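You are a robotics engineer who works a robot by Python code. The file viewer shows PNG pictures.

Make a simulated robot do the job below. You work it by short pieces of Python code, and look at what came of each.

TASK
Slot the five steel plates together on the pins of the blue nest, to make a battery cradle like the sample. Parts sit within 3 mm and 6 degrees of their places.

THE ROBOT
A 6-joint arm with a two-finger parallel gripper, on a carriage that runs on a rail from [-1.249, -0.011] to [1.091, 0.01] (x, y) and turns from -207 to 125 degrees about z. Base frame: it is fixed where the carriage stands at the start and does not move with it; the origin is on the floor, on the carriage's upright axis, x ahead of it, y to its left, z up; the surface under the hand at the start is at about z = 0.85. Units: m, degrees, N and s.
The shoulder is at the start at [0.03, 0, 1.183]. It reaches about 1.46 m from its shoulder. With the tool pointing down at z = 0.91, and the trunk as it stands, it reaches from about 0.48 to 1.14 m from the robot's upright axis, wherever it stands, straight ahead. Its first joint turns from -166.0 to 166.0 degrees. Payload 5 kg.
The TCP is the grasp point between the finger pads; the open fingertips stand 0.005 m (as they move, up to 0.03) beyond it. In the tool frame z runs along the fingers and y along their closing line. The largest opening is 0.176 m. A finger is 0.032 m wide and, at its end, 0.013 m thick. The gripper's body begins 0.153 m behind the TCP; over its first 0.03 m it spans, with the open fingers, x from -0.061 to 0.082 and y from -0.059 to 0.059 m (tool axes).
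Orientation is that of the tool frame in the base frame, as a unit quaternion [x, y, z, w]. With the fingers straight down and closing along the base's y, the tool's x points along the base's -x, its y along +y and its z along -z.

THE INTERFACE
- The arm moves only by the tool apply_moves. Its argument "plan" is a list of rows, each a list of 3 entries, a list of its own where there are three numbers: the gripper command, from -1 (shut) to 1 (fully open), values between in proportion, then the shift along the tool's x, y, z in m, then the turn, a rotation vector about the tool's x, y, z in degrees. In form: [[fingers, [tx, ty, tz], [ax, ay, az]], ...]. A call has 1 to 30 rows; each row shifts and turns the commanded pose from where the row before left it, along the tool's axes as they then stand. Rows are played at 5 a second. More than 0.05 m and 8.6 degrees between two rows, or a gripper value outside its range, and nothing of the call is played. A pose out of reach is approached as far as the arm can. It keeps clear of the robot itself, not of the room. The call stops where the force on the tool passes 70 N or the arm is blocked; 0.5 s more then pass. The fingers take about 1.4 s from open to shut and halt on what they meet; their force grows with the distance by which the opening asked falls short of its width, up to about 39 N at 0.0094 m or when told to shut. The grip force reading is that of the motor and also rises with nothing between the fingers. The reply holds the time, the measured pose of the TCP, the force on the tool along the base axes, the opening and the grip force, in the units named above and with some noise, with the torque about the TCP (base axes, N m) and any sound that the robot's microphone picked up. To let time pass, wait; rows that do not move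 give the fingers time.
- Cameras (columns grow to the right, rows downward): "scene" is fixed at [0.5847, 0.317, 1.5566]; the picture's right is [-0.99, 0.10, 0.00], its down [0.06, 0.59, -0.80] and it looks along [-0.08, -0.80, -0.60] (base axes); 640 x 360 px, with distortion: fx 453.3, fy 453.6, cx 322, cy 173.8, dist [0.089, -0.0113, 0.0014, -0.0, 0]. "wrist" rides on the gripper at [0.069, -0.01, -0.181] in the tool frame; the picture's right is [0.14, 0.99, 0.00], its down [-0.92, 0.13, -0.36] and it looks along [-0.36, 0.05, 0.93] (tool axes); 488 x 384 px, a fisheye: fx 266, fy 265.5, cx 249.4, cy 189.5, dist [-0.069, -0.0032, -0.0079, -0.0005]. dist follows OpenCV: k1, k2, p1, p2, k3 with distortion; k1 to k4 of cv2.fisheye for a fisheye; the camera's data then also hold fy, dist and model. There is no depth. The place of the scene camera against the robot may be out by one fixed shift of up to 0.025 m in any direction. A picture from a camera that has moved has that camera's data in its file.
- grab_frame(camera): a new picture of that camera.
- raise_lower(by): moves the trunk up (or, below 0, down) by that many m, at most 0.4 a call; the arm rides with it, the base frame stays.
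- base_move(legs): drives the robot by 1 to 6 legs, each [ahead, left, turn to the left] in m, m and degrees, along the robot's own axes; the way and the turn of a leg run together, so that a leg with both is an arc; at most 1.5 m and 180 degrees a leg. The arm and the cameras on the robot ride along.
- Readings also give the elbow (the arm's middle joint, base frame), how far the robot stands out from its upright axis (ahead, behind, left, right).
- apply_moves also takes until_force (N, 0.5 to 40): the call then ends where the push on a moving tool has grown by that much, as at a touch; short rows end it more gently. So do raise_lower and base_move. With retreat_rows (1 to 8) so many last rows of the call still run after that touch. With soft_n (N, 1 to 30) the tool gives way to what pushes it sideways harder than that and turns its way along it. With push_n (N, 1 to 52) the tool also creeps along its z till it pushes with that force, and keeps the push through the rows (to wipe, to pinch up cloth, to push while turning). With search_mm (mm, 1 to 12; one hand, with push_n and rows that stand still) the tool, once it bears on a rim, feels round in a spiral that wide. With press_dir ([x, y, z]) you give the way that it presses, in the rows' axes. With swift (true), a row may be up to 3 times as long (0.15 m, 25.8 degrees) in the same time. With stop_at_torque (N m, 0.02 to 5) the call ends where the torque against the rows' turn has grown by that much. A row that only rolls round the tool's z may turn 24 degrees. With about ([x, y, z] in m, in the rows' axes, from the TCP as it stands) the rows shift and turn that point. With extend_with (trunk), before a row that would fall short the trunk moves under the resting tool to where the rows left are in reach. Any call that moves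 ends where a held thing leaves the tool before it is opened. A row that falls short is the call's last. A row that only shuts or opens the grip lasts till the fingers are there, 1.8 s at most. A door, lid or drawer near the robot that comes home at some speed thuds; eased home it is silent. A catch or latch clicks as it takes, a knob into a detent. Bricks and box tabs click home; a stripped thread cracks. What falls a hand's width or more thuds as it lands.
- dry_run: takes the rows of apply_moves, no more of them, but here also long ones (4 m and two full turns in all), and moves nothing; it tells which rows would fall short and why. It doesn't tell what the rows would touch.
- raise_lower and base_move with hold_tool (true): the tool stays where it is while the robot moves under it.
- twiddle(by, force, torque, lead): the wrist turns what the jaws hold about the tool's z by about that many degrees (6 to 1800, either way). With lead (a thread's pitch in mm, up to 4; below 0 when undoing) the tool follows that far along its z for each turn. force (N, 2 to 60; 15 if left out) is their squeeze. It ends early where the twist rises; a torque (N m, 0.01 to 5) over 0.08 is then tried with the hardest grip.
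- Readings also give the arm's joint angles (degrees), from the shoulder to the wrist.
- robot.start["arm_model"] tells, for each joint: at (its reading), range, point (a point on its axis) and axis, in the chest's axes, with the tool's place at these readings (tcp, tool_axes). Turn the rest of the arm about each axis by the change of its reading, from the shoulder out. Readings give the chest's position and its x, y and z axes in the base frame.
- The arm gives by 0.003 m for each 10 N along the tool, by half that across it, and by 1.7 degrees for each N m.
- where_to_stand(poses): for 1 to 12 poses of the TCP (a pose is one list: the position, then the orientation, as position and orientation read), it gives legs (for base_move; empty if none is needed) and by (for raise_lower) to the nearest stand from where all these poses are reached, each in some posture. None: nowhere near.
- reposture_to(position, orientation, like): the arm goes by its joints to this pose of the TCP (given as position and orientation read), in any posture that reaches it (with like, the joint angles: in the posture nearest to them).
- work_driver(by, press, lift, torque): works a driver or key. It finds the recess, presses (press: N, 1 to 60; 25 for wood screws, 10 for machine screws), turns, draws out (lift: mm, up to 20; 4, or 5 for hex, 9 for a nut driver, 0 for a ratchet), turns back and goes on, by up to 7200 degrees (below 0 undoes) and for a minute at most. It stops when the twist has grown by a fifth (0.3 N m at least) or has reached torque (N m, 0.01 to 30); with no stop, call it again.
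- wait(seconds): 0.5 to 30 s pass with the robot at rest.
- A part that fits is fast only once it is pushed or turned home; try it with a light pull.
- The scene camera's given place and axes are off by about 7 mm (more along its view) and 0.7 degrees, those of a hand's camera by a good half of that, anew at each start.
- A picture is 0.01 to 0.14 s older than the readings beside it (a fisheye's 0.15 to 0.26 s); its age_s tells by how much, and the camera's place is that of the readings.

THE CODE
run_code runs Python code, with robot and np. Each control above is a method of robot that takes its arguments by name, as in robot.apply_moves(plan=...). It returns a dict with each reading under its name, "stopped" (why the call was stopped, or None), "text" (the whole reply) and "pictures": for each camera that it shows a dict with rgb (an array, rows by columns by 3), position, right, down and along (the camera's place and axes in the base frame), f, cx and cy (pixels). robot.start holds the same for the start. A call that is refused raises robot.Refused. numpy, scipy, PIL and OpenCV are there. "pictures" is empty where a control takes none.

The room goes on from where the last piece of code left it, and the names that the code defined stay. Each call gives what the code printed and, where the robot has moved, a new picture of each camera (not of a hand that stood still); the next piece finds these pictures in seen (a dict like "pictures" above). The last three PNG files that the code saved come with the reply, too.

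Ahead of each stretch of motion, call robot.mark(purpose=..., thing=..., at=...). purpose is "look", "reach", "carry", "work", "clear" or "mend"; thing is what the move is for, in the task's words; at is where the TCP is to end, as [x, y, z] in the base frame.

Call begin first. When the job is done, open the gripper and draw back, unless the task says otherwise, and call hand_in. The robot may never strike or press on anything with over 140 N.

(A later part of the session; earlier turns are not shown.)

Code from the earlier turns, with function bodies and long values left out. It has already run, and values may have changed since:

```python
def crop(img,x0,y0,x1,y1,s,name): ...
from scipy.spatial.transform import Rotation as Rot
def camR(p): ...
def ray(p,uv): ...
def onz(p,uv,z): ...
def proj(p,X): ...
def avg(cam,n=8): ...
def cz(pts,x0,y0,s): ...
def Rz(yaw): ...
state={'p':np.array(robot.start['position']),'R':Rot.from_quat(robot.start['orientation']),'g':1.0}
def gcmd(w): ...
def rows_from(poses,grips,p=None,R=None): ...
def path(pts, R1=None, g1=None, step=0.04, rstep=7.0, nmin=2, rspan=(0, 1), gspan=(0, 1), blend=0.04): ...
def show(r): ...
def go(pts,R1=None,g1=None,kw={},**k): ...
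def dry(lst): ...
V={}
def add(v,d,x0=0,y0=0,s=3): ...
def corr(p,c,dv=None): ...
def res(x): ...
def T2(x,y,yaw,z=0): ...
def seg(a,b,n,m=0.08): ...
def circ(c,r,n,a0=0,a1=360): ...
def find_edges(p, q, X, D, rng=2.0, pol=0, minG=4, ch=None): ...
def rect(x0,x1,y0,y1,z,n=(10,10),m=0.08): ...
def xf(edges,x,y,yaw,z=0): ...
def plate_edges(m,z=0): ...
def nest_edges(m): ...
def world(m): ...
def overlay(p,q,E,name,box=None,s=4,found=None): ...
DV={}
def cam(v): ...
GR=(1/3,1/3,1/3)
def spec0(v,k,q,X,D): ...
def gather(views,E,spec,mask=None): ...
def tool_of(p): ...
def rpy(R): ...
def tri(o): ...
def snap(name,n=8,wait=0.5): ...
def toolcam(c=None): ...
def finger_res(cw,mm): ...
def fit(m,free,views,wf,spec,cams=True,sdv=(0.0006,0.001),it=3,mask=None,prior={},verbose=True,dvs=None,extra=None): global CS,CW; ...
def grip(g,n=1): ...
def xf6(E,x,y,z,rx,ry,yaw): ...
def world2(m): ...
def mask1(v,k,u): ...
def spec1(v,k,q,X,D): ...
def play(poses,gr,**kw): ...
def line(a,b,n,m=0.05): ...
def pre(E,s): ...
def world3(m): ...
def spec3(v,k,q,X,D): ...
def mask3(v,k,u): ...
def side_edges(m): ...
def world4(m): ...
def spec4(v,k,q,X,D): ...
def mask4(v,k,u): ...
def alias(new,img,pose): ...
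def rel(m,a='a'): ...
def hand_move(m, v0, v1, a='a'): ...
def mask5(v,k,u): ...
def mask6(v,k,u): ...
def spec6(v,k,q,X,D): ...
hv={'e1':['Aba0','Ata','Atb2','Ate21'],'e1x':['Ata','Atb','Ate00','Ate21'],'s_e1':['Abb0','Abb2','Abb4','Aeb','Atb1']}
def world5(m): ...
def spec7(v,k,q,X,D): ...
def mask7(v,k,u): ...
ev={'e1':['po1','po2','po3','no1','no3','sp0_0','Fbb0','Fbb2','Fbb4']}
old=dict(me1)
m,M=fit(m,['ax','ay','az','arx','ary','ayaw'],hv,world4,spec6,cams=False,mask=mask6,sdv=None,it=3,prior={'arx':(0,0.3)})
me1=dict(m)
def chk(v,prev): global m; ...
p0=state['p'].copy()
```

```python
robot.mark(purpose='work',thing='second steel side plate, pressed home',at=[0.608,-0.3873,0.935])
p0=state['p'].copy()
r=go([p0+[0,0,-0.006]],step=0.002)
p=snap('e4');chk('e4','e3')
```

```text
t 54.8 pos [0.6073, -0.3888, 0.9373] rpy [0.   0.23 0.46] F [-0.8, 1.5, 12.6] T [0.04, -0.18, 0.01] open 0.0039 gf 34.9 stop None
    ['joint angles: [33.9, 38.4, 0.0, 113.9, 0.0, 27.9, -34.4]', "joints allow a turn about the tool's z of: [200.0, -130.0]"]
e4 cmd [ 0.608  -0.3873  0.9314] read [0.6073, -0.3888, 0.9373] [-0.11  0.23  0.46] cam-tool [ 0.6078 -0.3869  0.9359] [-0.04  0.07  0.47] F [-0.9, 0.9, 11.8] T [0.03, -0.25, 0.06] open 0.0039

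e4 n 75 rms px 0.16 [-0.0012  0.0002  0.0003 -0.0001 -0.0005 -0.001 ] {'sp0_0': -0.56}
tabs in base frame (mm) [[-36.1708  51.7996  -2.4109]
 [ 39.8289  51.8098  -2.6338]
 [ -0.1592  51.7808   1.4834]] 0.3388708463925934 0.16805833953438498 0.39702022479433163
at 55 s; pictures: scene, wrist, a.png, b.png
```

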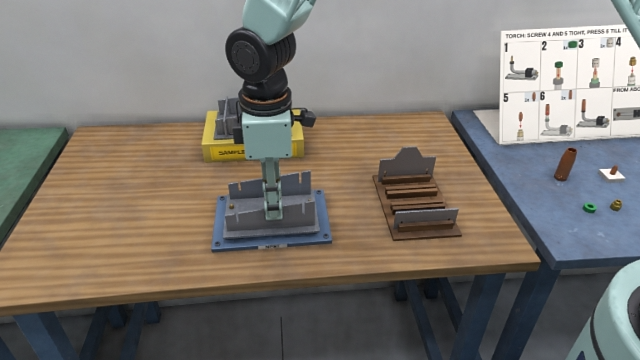

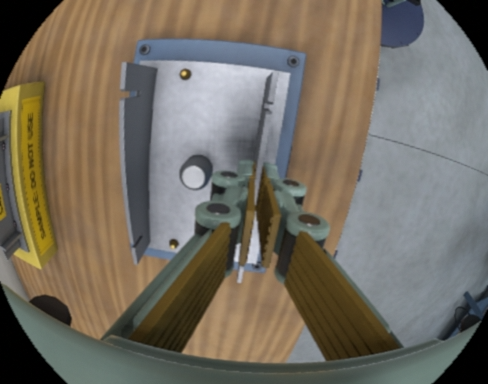

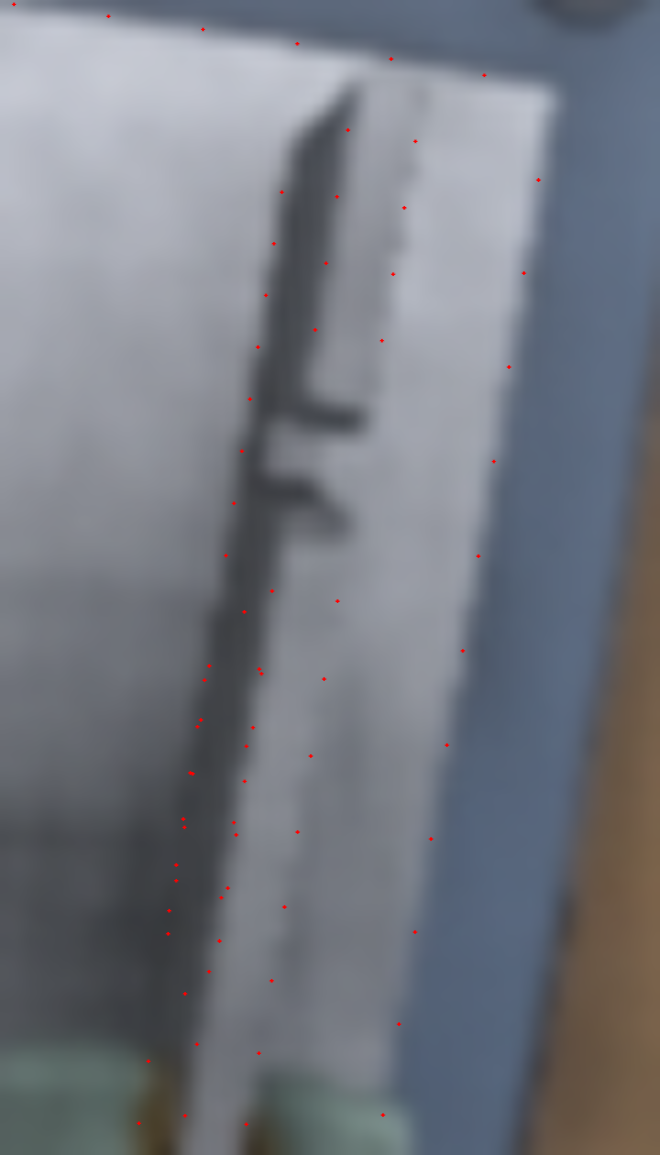

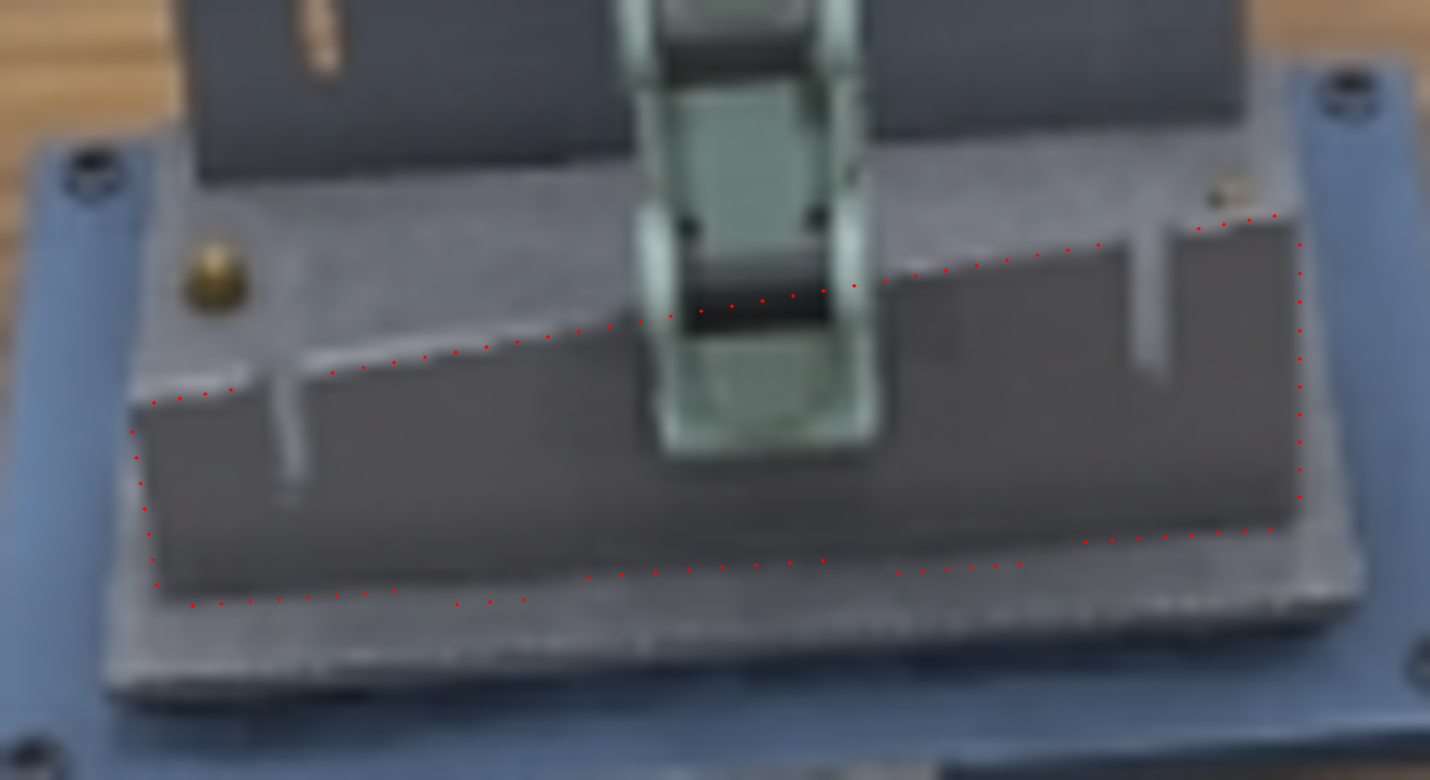

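```python
dry([([0.608,-0.3873,1.0],0.5),([0.284,-0.382,0.97],0.5),([0.284,-0.382,0.909],0.5),([0.284,-0.382,1.0],0.5),([0.48,-0.42,1.02],45),([0.682,-0.438,1.0],90.5),([0.682,-0.438,0.93],90.5)])
robot.mark(purpose='clear',thing='second steel side plate',at=[0.608,-0.3873,0.99])
p0=state['p'].copy();Rr=state['R']
r=play([(p0+[0,0,0.0045],Rr),(p0+[0,0,0.0045],Rr),(p0+[0,0,0.0045],Rr)],[-1,gcmd(0.012),gcmd(0.022)])
robot.mark(purpose='reach',thing='low steel cross plate',at=[0.284,-0.382,0.911])
r=go([[0.608,-0.3873,1.0],[0.54,-0.386,1.0]],R1=Rz(0.5),step=0.03,blend=0.03)
p=snap('f0',wait=0.5)
crop(p['rgb'],140,60,340,320,4,'a.png');crop(V['s_f0']['rgb'],210,145,335,255,9,'b.png')
```

```text
every row is in reach
t 56.4 pos [0.6075, -0.3865, 0.9349] rpy [0.   0.34 0.34] F [0.4, -0.1, -0.6] T [-0.05, -0.01, 0.03] open 0.0221 gf 0.0 stop None
    ['mean force: [-0.03, -0.01, 0.28]', 'joint angles: [33.9, 38.4, 0.0, 114.1, -0.1, 27.7, -34.3]', "joints allow a turn about the tool's z of: [200.0, -130.0]"]
t 58.0 pos [0.5365, -0.3871, 0.9984] rpy [-0.   -0.23  0.57] F [-0.6, -0.4, 1.1] T [0.0, -0.01, 0.0] open 0.0221 gf 0.2 stop None
    ['joint angles: [37.4, 30.4, 0.0, 120.3, 0.4, 29.1, -38.2]', "joints allow a turn about the tool's z of: [210.0, -130.0]"]
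f0 cmd [ 0.54  -0.386  1.   ] read [0.5369, -0.387, 0.9983] [0.12 0.11 0.46] cam-tool [ 0.5368 -0.3857  0.9994] [0.06 0.04 0.44] F [0.2, 0.4, -0.9] T [-0.04, 0.0, -0.01] open 0.0221
at 59 s; pictures: scene, wrist, a.png, b.png
```

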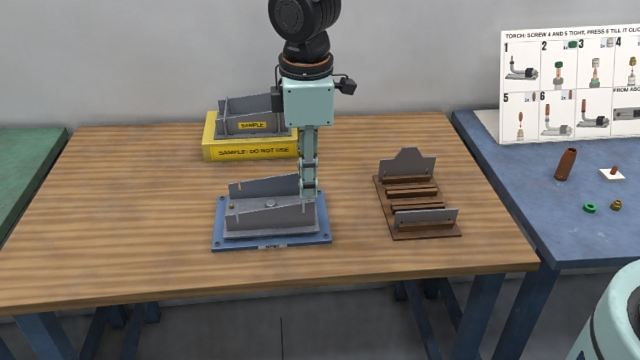

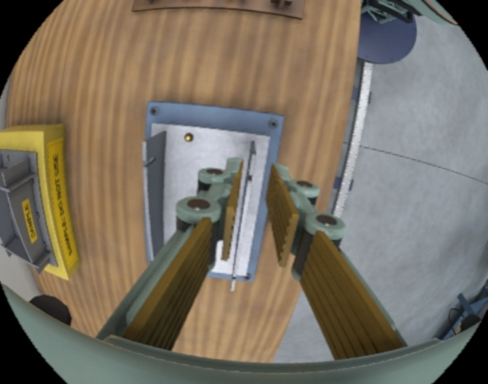

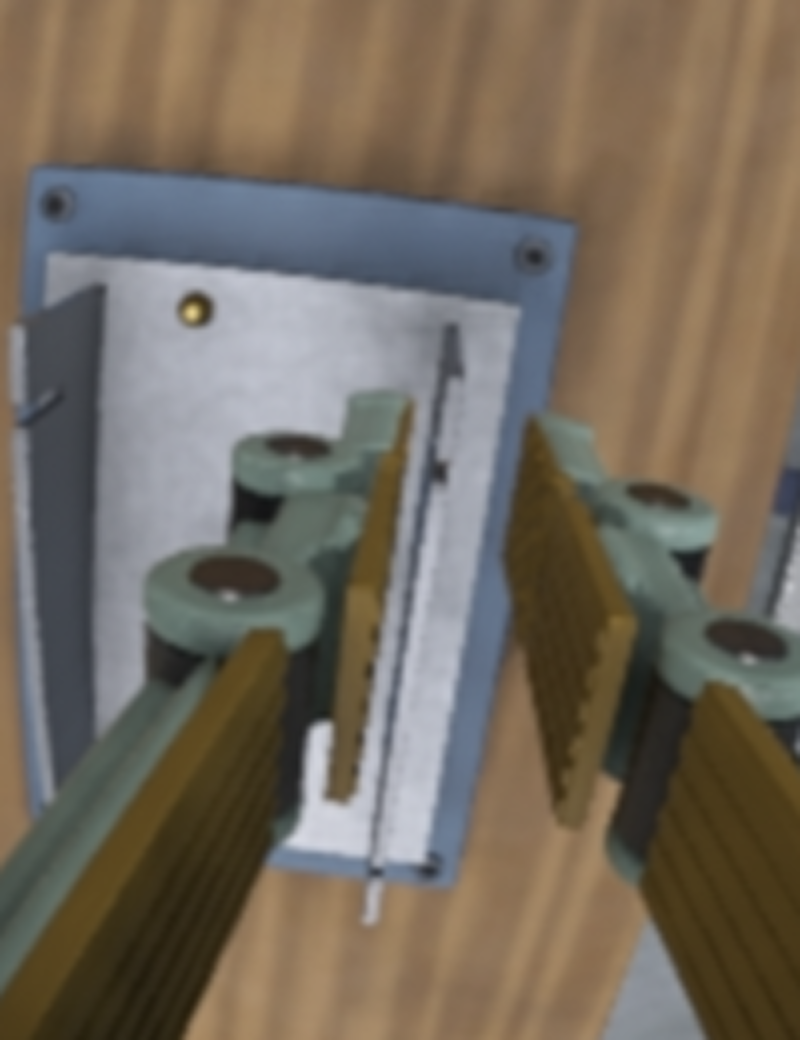

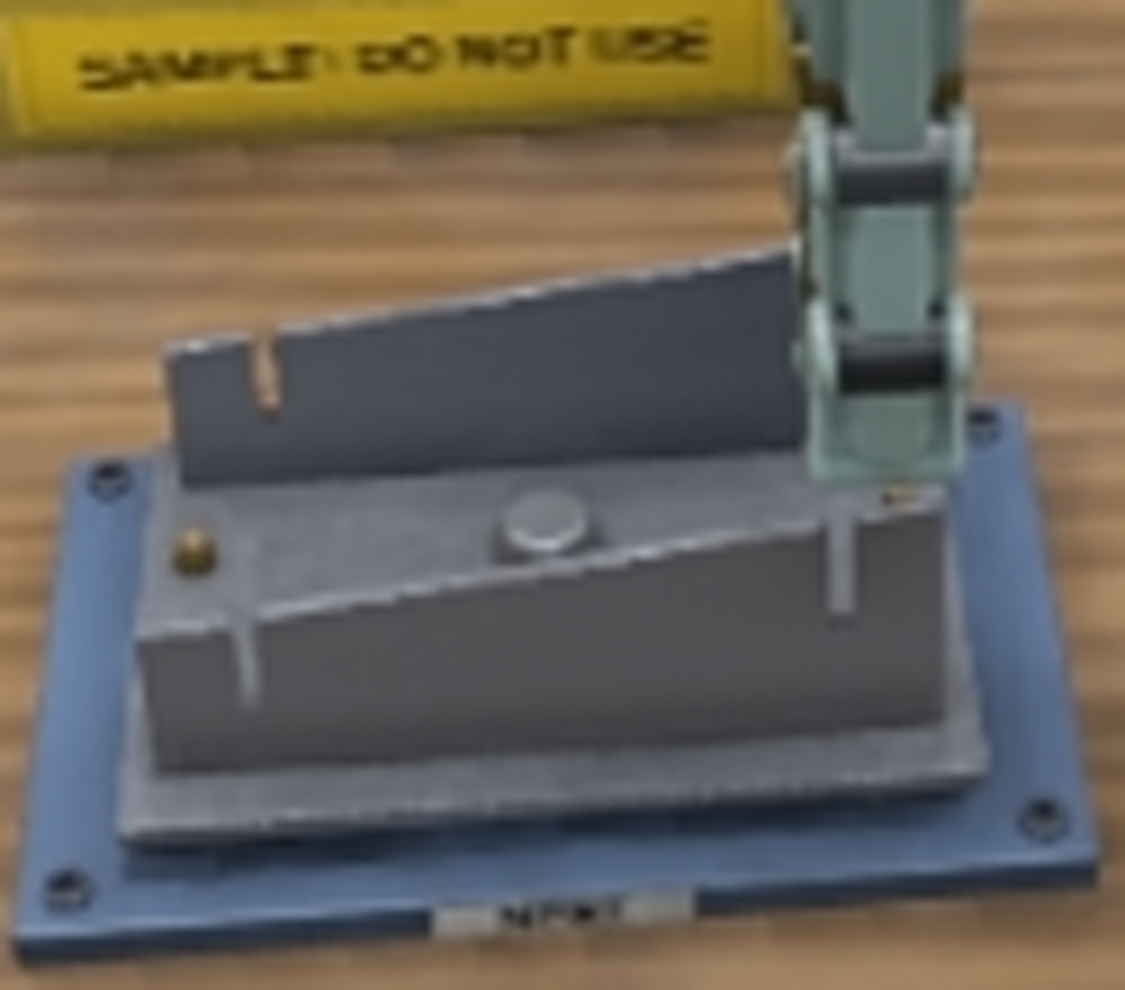

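```python
def cross_edges(L,H,t=0.004,tall=None):
    L=L/2;t=t/2;E={}
    if tall is None: parts=[(-L,L,H,30)]
    else:
        w0,w1,H2=tall;parts=[(-L,-w0,H,8),(-w1,w1,H2,8),(w0,L,H,8)]
    for j,(a,b,z,n) in enumerate(parts):
        E['ta%d'%j]=line((a,-t,z),(b,-t,z),n,0.06);E['tb%d'%j]=line((b,t,z),(a,t,z),n,0.06)
        E['te%d0'%j]=(np.array([[a,0,z]]),np.array([[0,-1.,0]]));E['te%d1'%j]=(np.array([[b,0,z]]),np.array([[0,1.,0]]))
    for s,y in(('a',-t),('b',t)):
        for j,(a,b,n) in enumerate(((-L,-0.056,3),(-0.048,0.048,20),(0.056,L,3))):
            E['b%s%d'%(s,j)]=line((a,y,0),(b,y,0),n,0.2 if n<5 else 0.04) if s=='a' else line((b,y,0),(a,y,0),n,0.2 if n<5 else 0.04)
    E['eb0']=line((-L,t,0),(-L,t,H),8,0.1);E['eb1']=line((L,t,H),(L,t,0),8,0.1)
    E['ea0']=line((-L,-t,H),(-L,-t,0),8,0.1);E['ea1']=line((L,-t,0),(L,-t,H),8,0.1)
    return E
CM=dict(CL=0.135,LH=0.049,TH=0.068,w0=0.034,w1=0.017,TH2=0.101,lx=0.2838,ly=-0.382,lyaw=0.5,tx=0.2855,ty=-0.547,tyaw=0.5,cz=0.856,lrx=0,trx=0)
def world6(m):
    W=pre(xf6(cross_edges(m['CL'],m['LH']),m['lx'],m['ly'],m['cz'],m['lrx'],0,m['lyaw']),'L')
    W.update(pre(xf6(cross_edges(m['CL'],m['TH'],tall=(m['w0'],m['w1'],m['TH2'])),m['tx'],m['ty'],m['cz'],m['trx'],0,m['tyaw']),'T'));return W
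def spec8(v,k,q,X,D):
    if k[1]=='t': return dict(pol=-1,ch=(0,0,1),minG=10,rng=2)
    return dict(pol=1,ch=(1,0.3,-0.3),minG=8,rng=2)
def mask8(v,k,u):
    if v in('r4','r5') and k[0]=='L': return u[:,1]<(178 if v=='r4' else 208)
    if v=='r3' and k[0]=='L': return (u[:,1]<225)|(u[:,1]>255)
    return np.ones(len(u),bool)
cv_={'r3':['Lta','Ltb','Lte'],'r4':['Lta','Ltb','Lte00','Tta','Ttb','Tte00','Tte21','Tte1'],'r5':['Lta','Ltb','Lte00','Tta','Ttb','Tte00','Tte21','Tte1'],'s_f0':['Ltb','Ttb','Teb']}
CM,M=fit(CM,['CL','LH','TH','w1','TH2','lx','ly','lyaw','tx','ty','tyaw','trx'],cv_,world6,spec8,cams=False,mask=mask8,sdv=(0.0005,0.0005),it=4)
overlay(V['r5'],cam('r5'),world6(CM),'a.png',(80,75,360,265),4,found=np.concatenate([a[3] for a in M if a[0]=='r5']))
overlay(V['s_f0'],cam('s_f0'),world6(CM),'b.png',(365,135,475,245),9,found=np.concatenate([a[3] for a in M if a[0]=='s_f0']))
```

```text
CL=0.1361(0.0003) LH=0.0487(0.0002) TH=0.0685(0.0003) w1=0.0160(0.0001) TH2=0.1012(0.0004) lx=0.2841(0.0003) ly=-0.3817(0.0002) lyaw=0.3555(0.0652) tx=0.2848(0.0002) ty=-0.5468(0.0005) tyaw=0.3659(0.0451) trx=-1.0164(0.3314)
r3 n 46 rms px 0.15 [-0.0007  0.0005 -0.0001  0.0001  0.0001  0.0002] {}
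r4 n 80 rms px 0.19 [-0.0001  0.0015 -0.0002  0.0004  0.0001  0.0002] {'Tte00': 0.43}
r5 n 84 rms px 0.24 [-0.0011 -0.0003 -0.0009 -0.      0.0002 -0.0003] {'Tte00': 1.12, 'Tta1': -0.34}
s_f0 n 70 rms px 0.21 None {}
at 59 s; pictures: a.png, b.png
```

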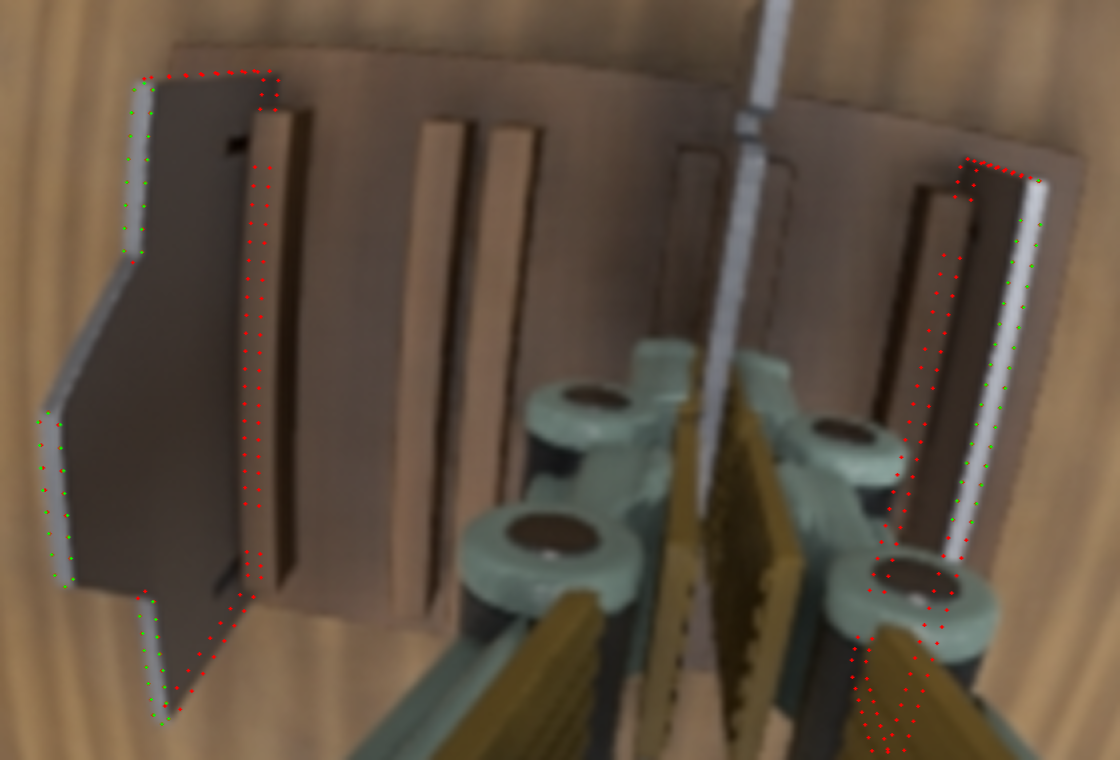

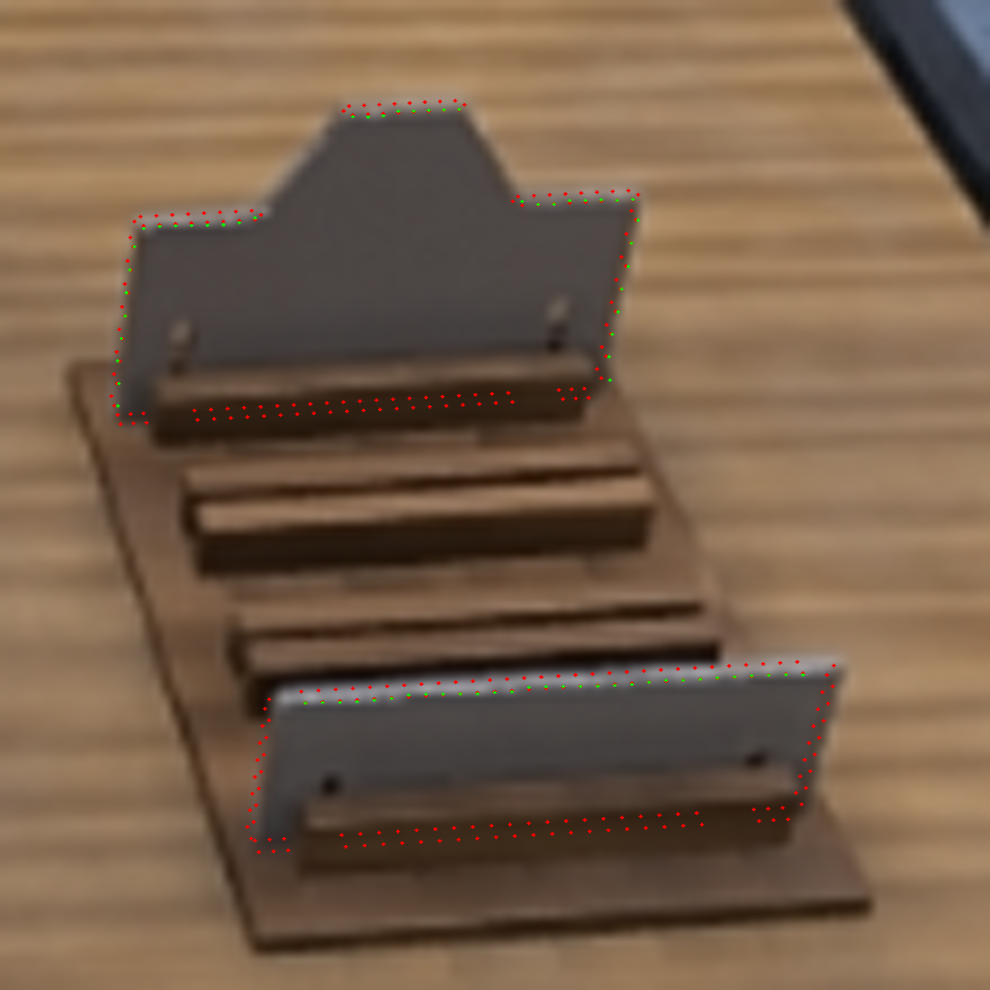

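```python
r=go([[0.32,-0.3815,0.99],[0.284,-0.3812,0.945]],R1=Rz(0.5),step=0.04,blend=0.04)
p=snap('g0',wait=1.0)
CM2,M=fit(CM,['lx','ly','lyaw'],{'g0':['Lta','Ltb','Lte']},world6,spec8,cams=False,mask=mask8,sdv=None,it=4)
overlay(V['g0'],cam('g0'),{k:e for k,e in world6(CM2).items() if k[:2]=='Lt'},'a.png',(170,55,350,275),5,found=np.concatenate([a[3] for a in M]))
```

```text
t 60.6 pos [0.2827, -0.3829, 0.9453] rpy [ 0.23 -0.23  0.34] F [0.9, 0.0, -0.2] T [-0.06, 0.0, 0.0] open 0.0221 gf 0.1 stop None
    ['joint angles: [56.8, 27.9, 0.0, 143.6, 1.5, 8.6, -58.7]', "joints allow a turn about the tool's z of: [230.0, -120.0]"]
g0 cmd [ 0.284  -0.3812  0.945 ] read [0.2827, -0.3833, 0.9453] [0.11 0.11 0.34] cam-tool [ 0.2819 -0.3809  0.9445] [0.01 0.08 0.39] F [0.3, -0.3, 0.4] T [0.0, 0.0, -0.01] open 0.0221
lx=0.2840(0.0002) ly=-0.3811(0.0000) lyaw=0.4405(0.0507)
g0 n 62 rms px 0.17 None {}
at 62 s; pictures: scene, wrist, a.png
```

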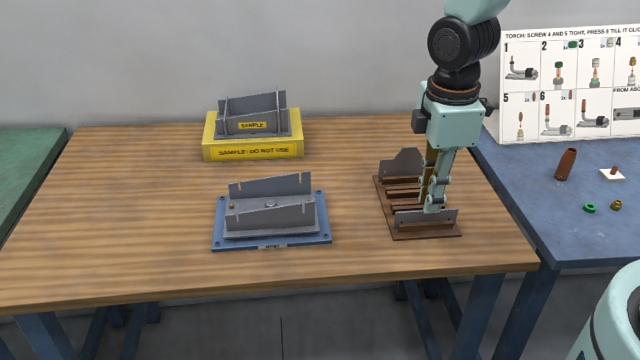

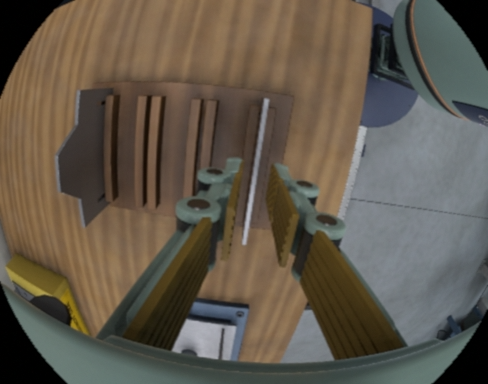

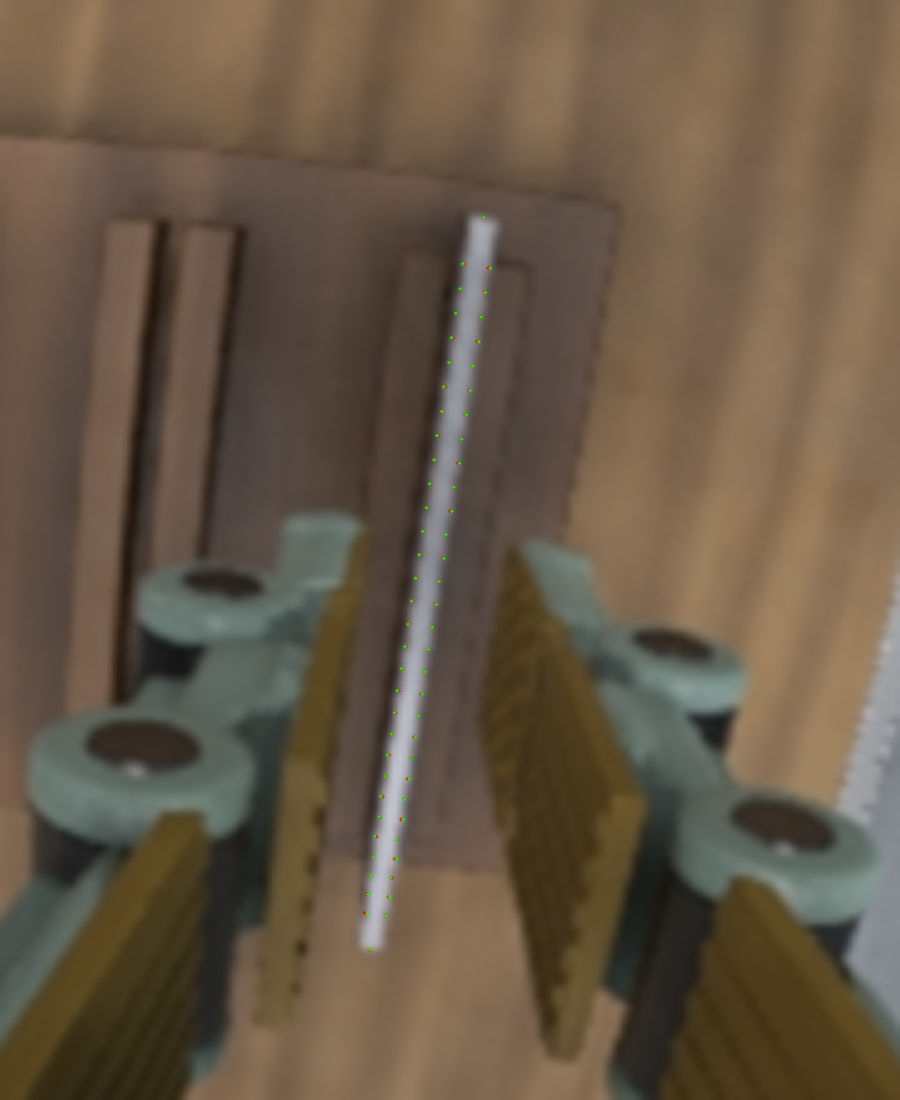

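```python
r=go([[0.285,-0.3817,0.912]],R1=Rz(0.52),g1=gcmd(0.016),step=0.015)
r=grip(-1)
p=snap('g1')
crop(p['rgb'],160,20,360,320,4,'b.png')
```

```text
t 63.2 pos [0.2845, -0.385, 0.9098] rpy [ 0.11 -0.23  0.57] F [0.7, -0.4, 0.6] T [0.0, -0.07, 0.0] open 0.0159 gf 0.0 stop None
    ['joint angles: [56.6, 32.1, 0.0, 143.9, 3.1, 4.1, -60.2]', "joints allow a turn about the tool's z of: [240.0, -120.0]"]
t 63.7 pos [0.2843, -0.3834, 0.9114] rpy [ 0.23 -0.12  0.57] F [-0.6, 2.1, 0.1] T [0.13, -0.03, -0.02] open 0.004 gf 35.2 stop None
    ['mean force: [0.26, 1.52, 0.06]', 'joint angles: [56.6, 32.0, 0.0, 143.9, 3.5, 4.3, -60.6]', "joints allow a turn about the tool's z of: [240.0, -120.0]"]
g1 cmd [ 0.285  -0.3817  0.912 ] read [0.2844, -0.3834, 0.9114] [ 0.46 -0.12  0.46] cam-tool [ 0.2854 -0.3832  0.9107] [ 0.31 -0.18  0.52] F [1.5, 3.6, -0.6] T [0.16, -0.09, 0.06] open 0.004
at 64 s; pictures: scene, wrist, b.png
```

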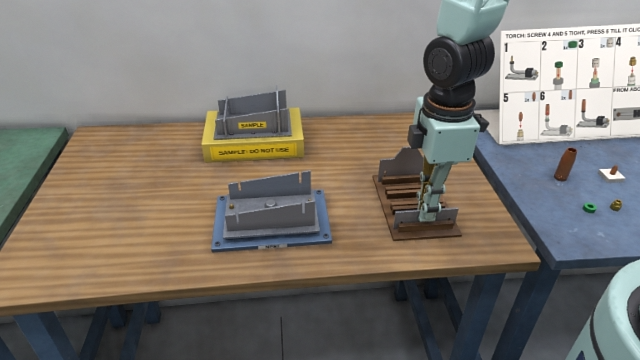

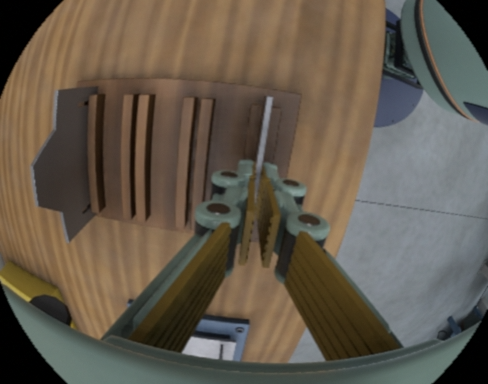

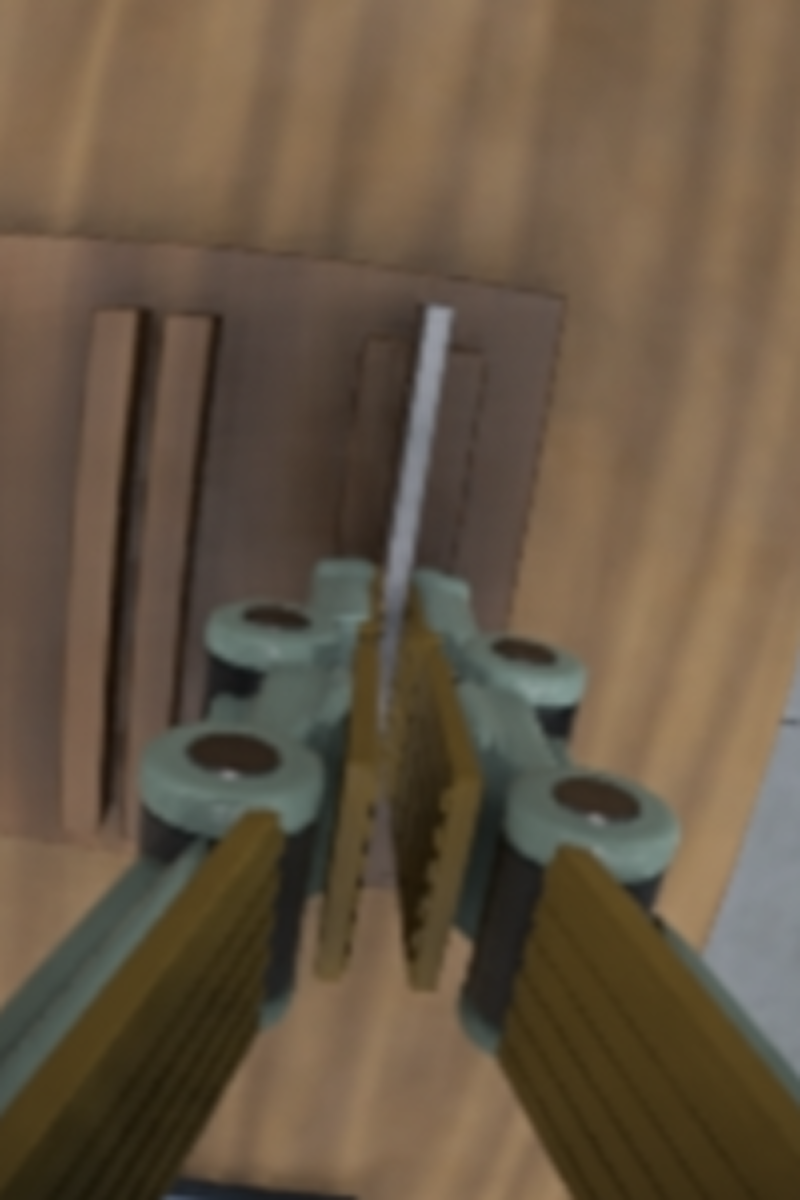

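```python
robot.mark(purpose='carry',thing='low steel cross plate into the notches at the low end of the side plates',at=[0.6824,-0.437,0.93])
r=go([[0.2848,-0.3808,0.942]],step=0.012)
r=go([[0.2848,-0.3808,1.022],[0.64,-0.432,1.022],[0.6828,-0.437,0.988]],R1=Rz(90.45),step=0.028,rspan=(0.12,0.85),blend=0.045)
p=snap('h1',wait=1.0)
crop(p['rgb'],130,40,400,320,4,'a.png');crop(V['s_h1']['rgb'],200,145,325,255,9,'b.png')
```

```text
t 65.5 pos [0.2849, -0.3816, 0.9407] rpy [ 0.23 -0.12  0.46] F [0.1, -0.3, -2.3] T [0.03, 0.01, 0.04] open 0.004 gf 34.4 stop None
    ['joint angles: [56.5, 28.5, 0.0, 143.5, 1.5, 8.1, -58.5]', "joints allow a turn about the tool's z of: [230.0, -120.0]"]
t 69.6 pos [0.682, -0.44, 0.9859] rpy [ 0.08  0.08 90.4 ] F [0.0, 0.0, -1.6] T [-0.04, 0.0, -0.01] open 0.004 gf 34.4 stop None
    ['joint angles: [34.0, 39.9, 0.0, 100.3, -0.3, 39.9, -124.1]', "joints allow a turn about the tool's z of: [290.0, -40.0]"]
h1 cmd [ 0.6828 -0.437   0.988 ] read [0.6816, -0.4401, 0.9862] [-0.08  0.08 90.4 ] cam-tool [ 0.679  -0.4404  0.986 ] [ 0.1   0.04 90.31] F [0.2, -0.2, -1.6] T [-0.01, 0.01, 0.02] open 0.004
at 71 s; pictures: scene, wrist, a.png, b.png
```

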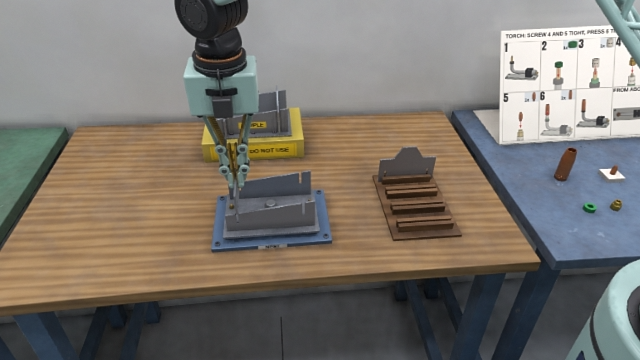

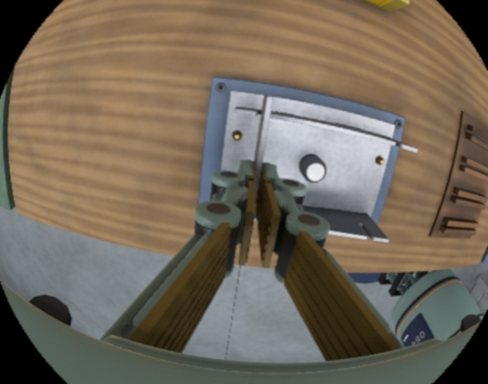

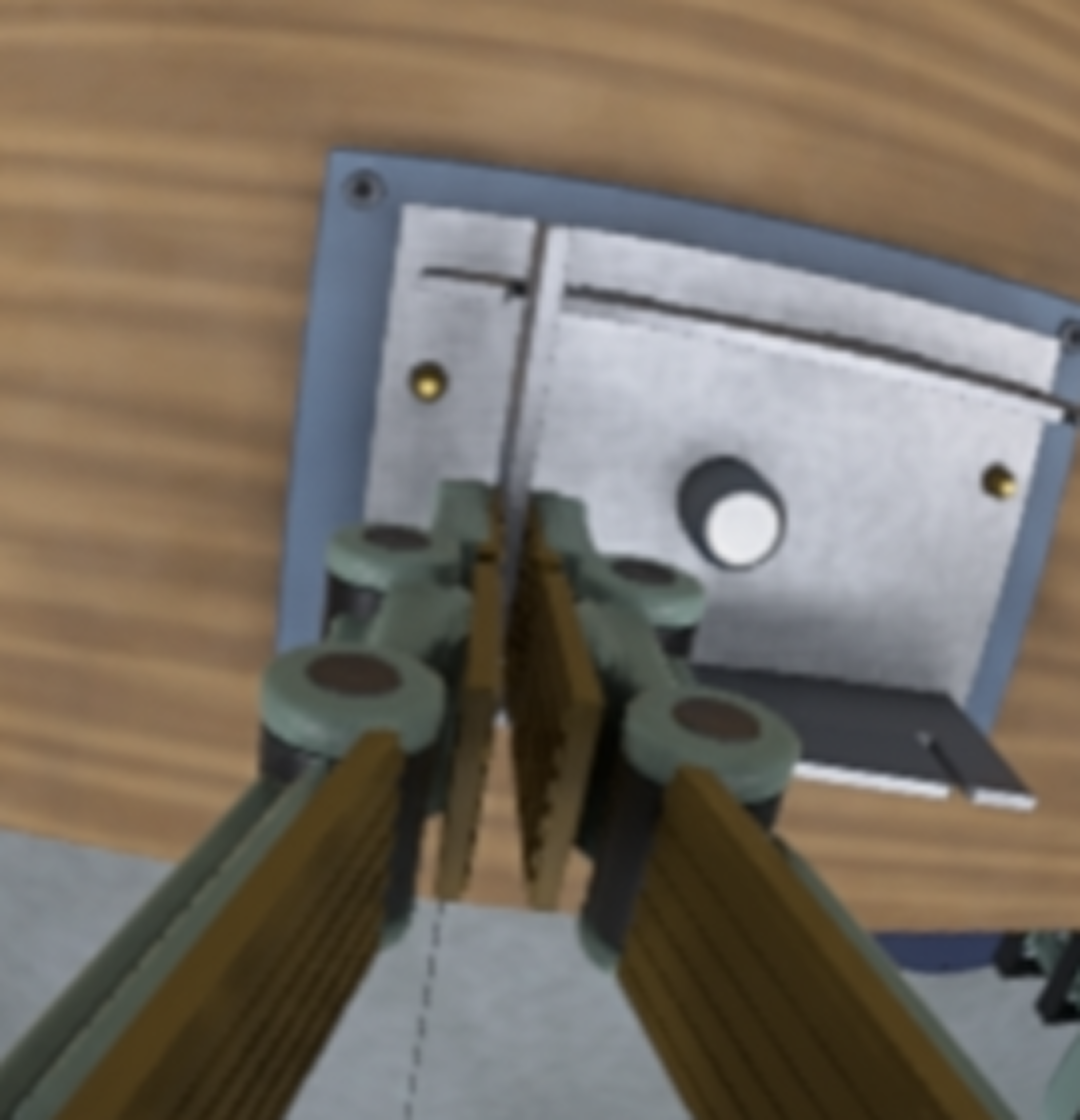

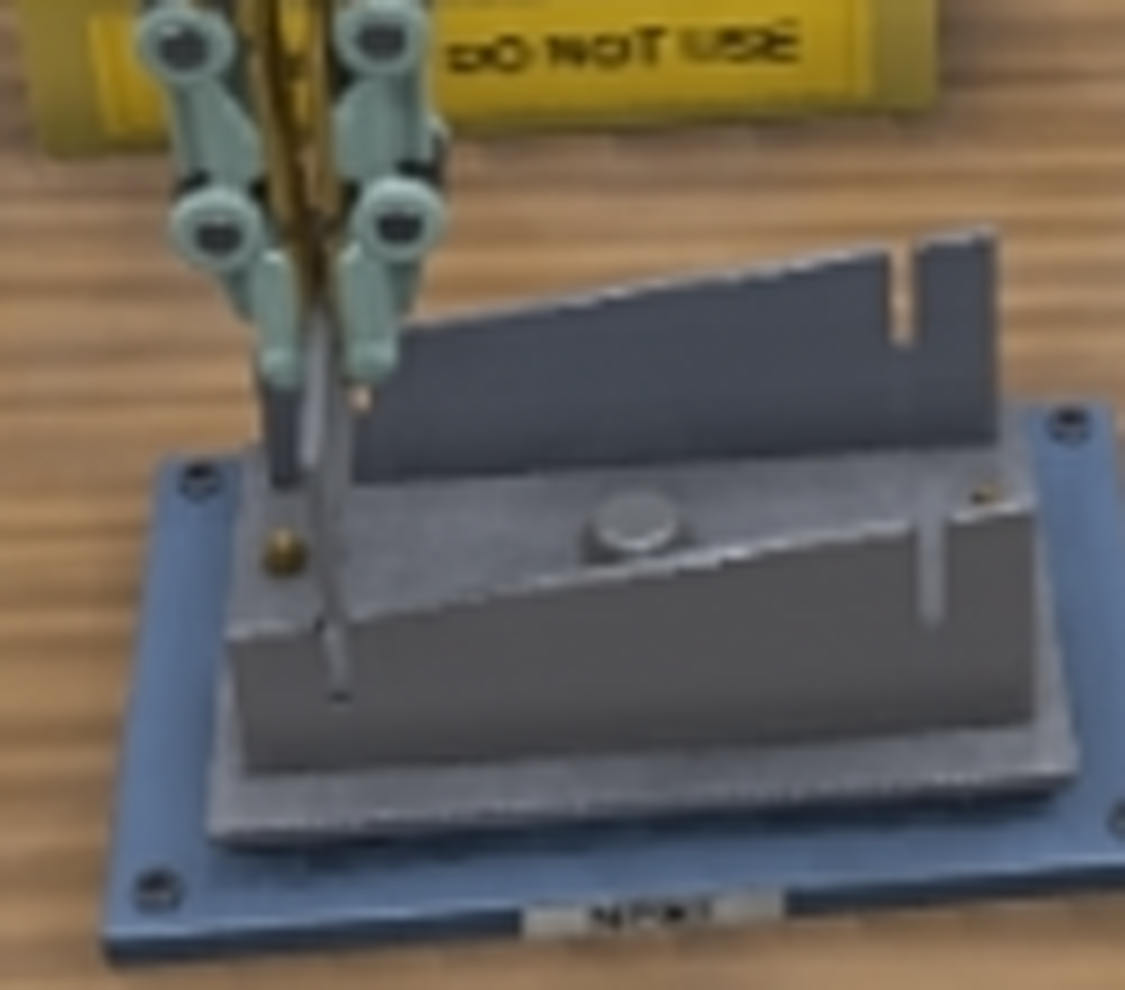

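```python
def notch_edges(m):
    E={};t=m['t']/2;w=m['nw2']/2;z=lambda x:m['h0']+m['hk']*x
    for s,y in(('a',-t),('b',t)):
        for j,(n,zb) in enumerate(((m['n1'],m['nb1']),(m['n2'],m['nb2']))):
            zt=z(n)-0.006;zb=zb+0.003
            A=line((n-w,y,zt),(n-w,y,zb),6,0.02);B=line((n+w,y,zb),(n+w,y,zt),6,0.02)
            if s=='a': A=(A[0],-A[1]);B=(B[0],-B[1])
            E['n%s%d0'%(s,j)]=A;E['n%s%d1'%(s,j)]=B
    return E
def world7(m):
    E=xf6(plate_edges(m),m['px'],m['py'],m['pz'],0,0,m['pyaw'])
    N=nest_edges(m);E.update(dict(zip(N,xf(N.values(),m['nx'],m['ny'],m['nyaw']))))
    S=side_edges(m);S.update(notch_edges(m));T=T2(m['px'],m['py'],m['pyaw'])
    for s in 'FN': E.update(pre(xf6(S,*T([m[s+'x'],m[s+'y'],m['pz']+m[s+'z']]),m[s+'rx'],0,m['pyaw']+m[s+'yaw']),s))
    C=cross_edges(m['CL'],m['TH'],tall=(m['w0'],m['w1'],m['TH2'])) if m['tall'] else cross_edges(m['CL'],m['LH'])
    Rm=(Rot.from_euler('xyz',[m['arx'],m['ary'],m['ayaw']],degrees=True));R_=Rm.as_matrix();t=np.array([m['ax'],m['ay'],m['az']])
    E.update({'A'+k:(X@R_.T+t,D@R_.T) for k,(X,D) in C.items()});return E
G=dict(m);G.update(CL=0.136,LH=0.047,TH=0.0668,w0=0.034,w1=0.016,TH2=0.0995,tall=0,nw2=0.005,nb1=0.034,nb2=0.024,t=0.004,
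  Fx=0,Fy=-0.052,Fz=0.0008,Frx=0,Fyaw=0,Nx=0,Ny=0.052,Nz=0.0012,Nrx=0,Nyaw=0,h0=0.0560,hk=-0.135)
DV['g1']=np.zeros(6)
Cg,M=fit(dict(CM2),['lx','ly','lyaw'],{'g1':['Lta','Ltb','Lte00']},world6,spec8,cams=False,mask=lambda v,k,u:u[:,1]<158,sdv=None,it=3)
G.update(ax=Cg['lx'],ay=Cg['ly'],az=0.9047-G['LH'],arx=0.3,ary=0,ayaw=Cg['lyaw']);Gg=dict(G)
DV['h1']=np.zeros(6);G=hand_move(Gg,'g1','h1')
show_=lambda E,ks:{k:e for k,e in E.items() if any(k.startswith(a) for a in ks)}
overlay(V['h1'],cam('h1'),show_(world7(G),['po','no','Ft','Fba','Nt','Nna','Nba','At','Aba']),'a.png',(195,65,425,255),5)
overlay(V['s_h1'],cam('s_h1'),show_(world7(G),['Fnb','Nnb','Ftb','Ntb','Feb','Neb','Nbb','Fbb','At','Abb','Aeb1','Aea1']),'b.png',(215,165,325,240),12)
```

```text
lx=0.2840(0.0000) ly=-0.3811(0.0000) lyaw=0.4405(0.0000)
at 71 s; pictures: a.png, b.png
```

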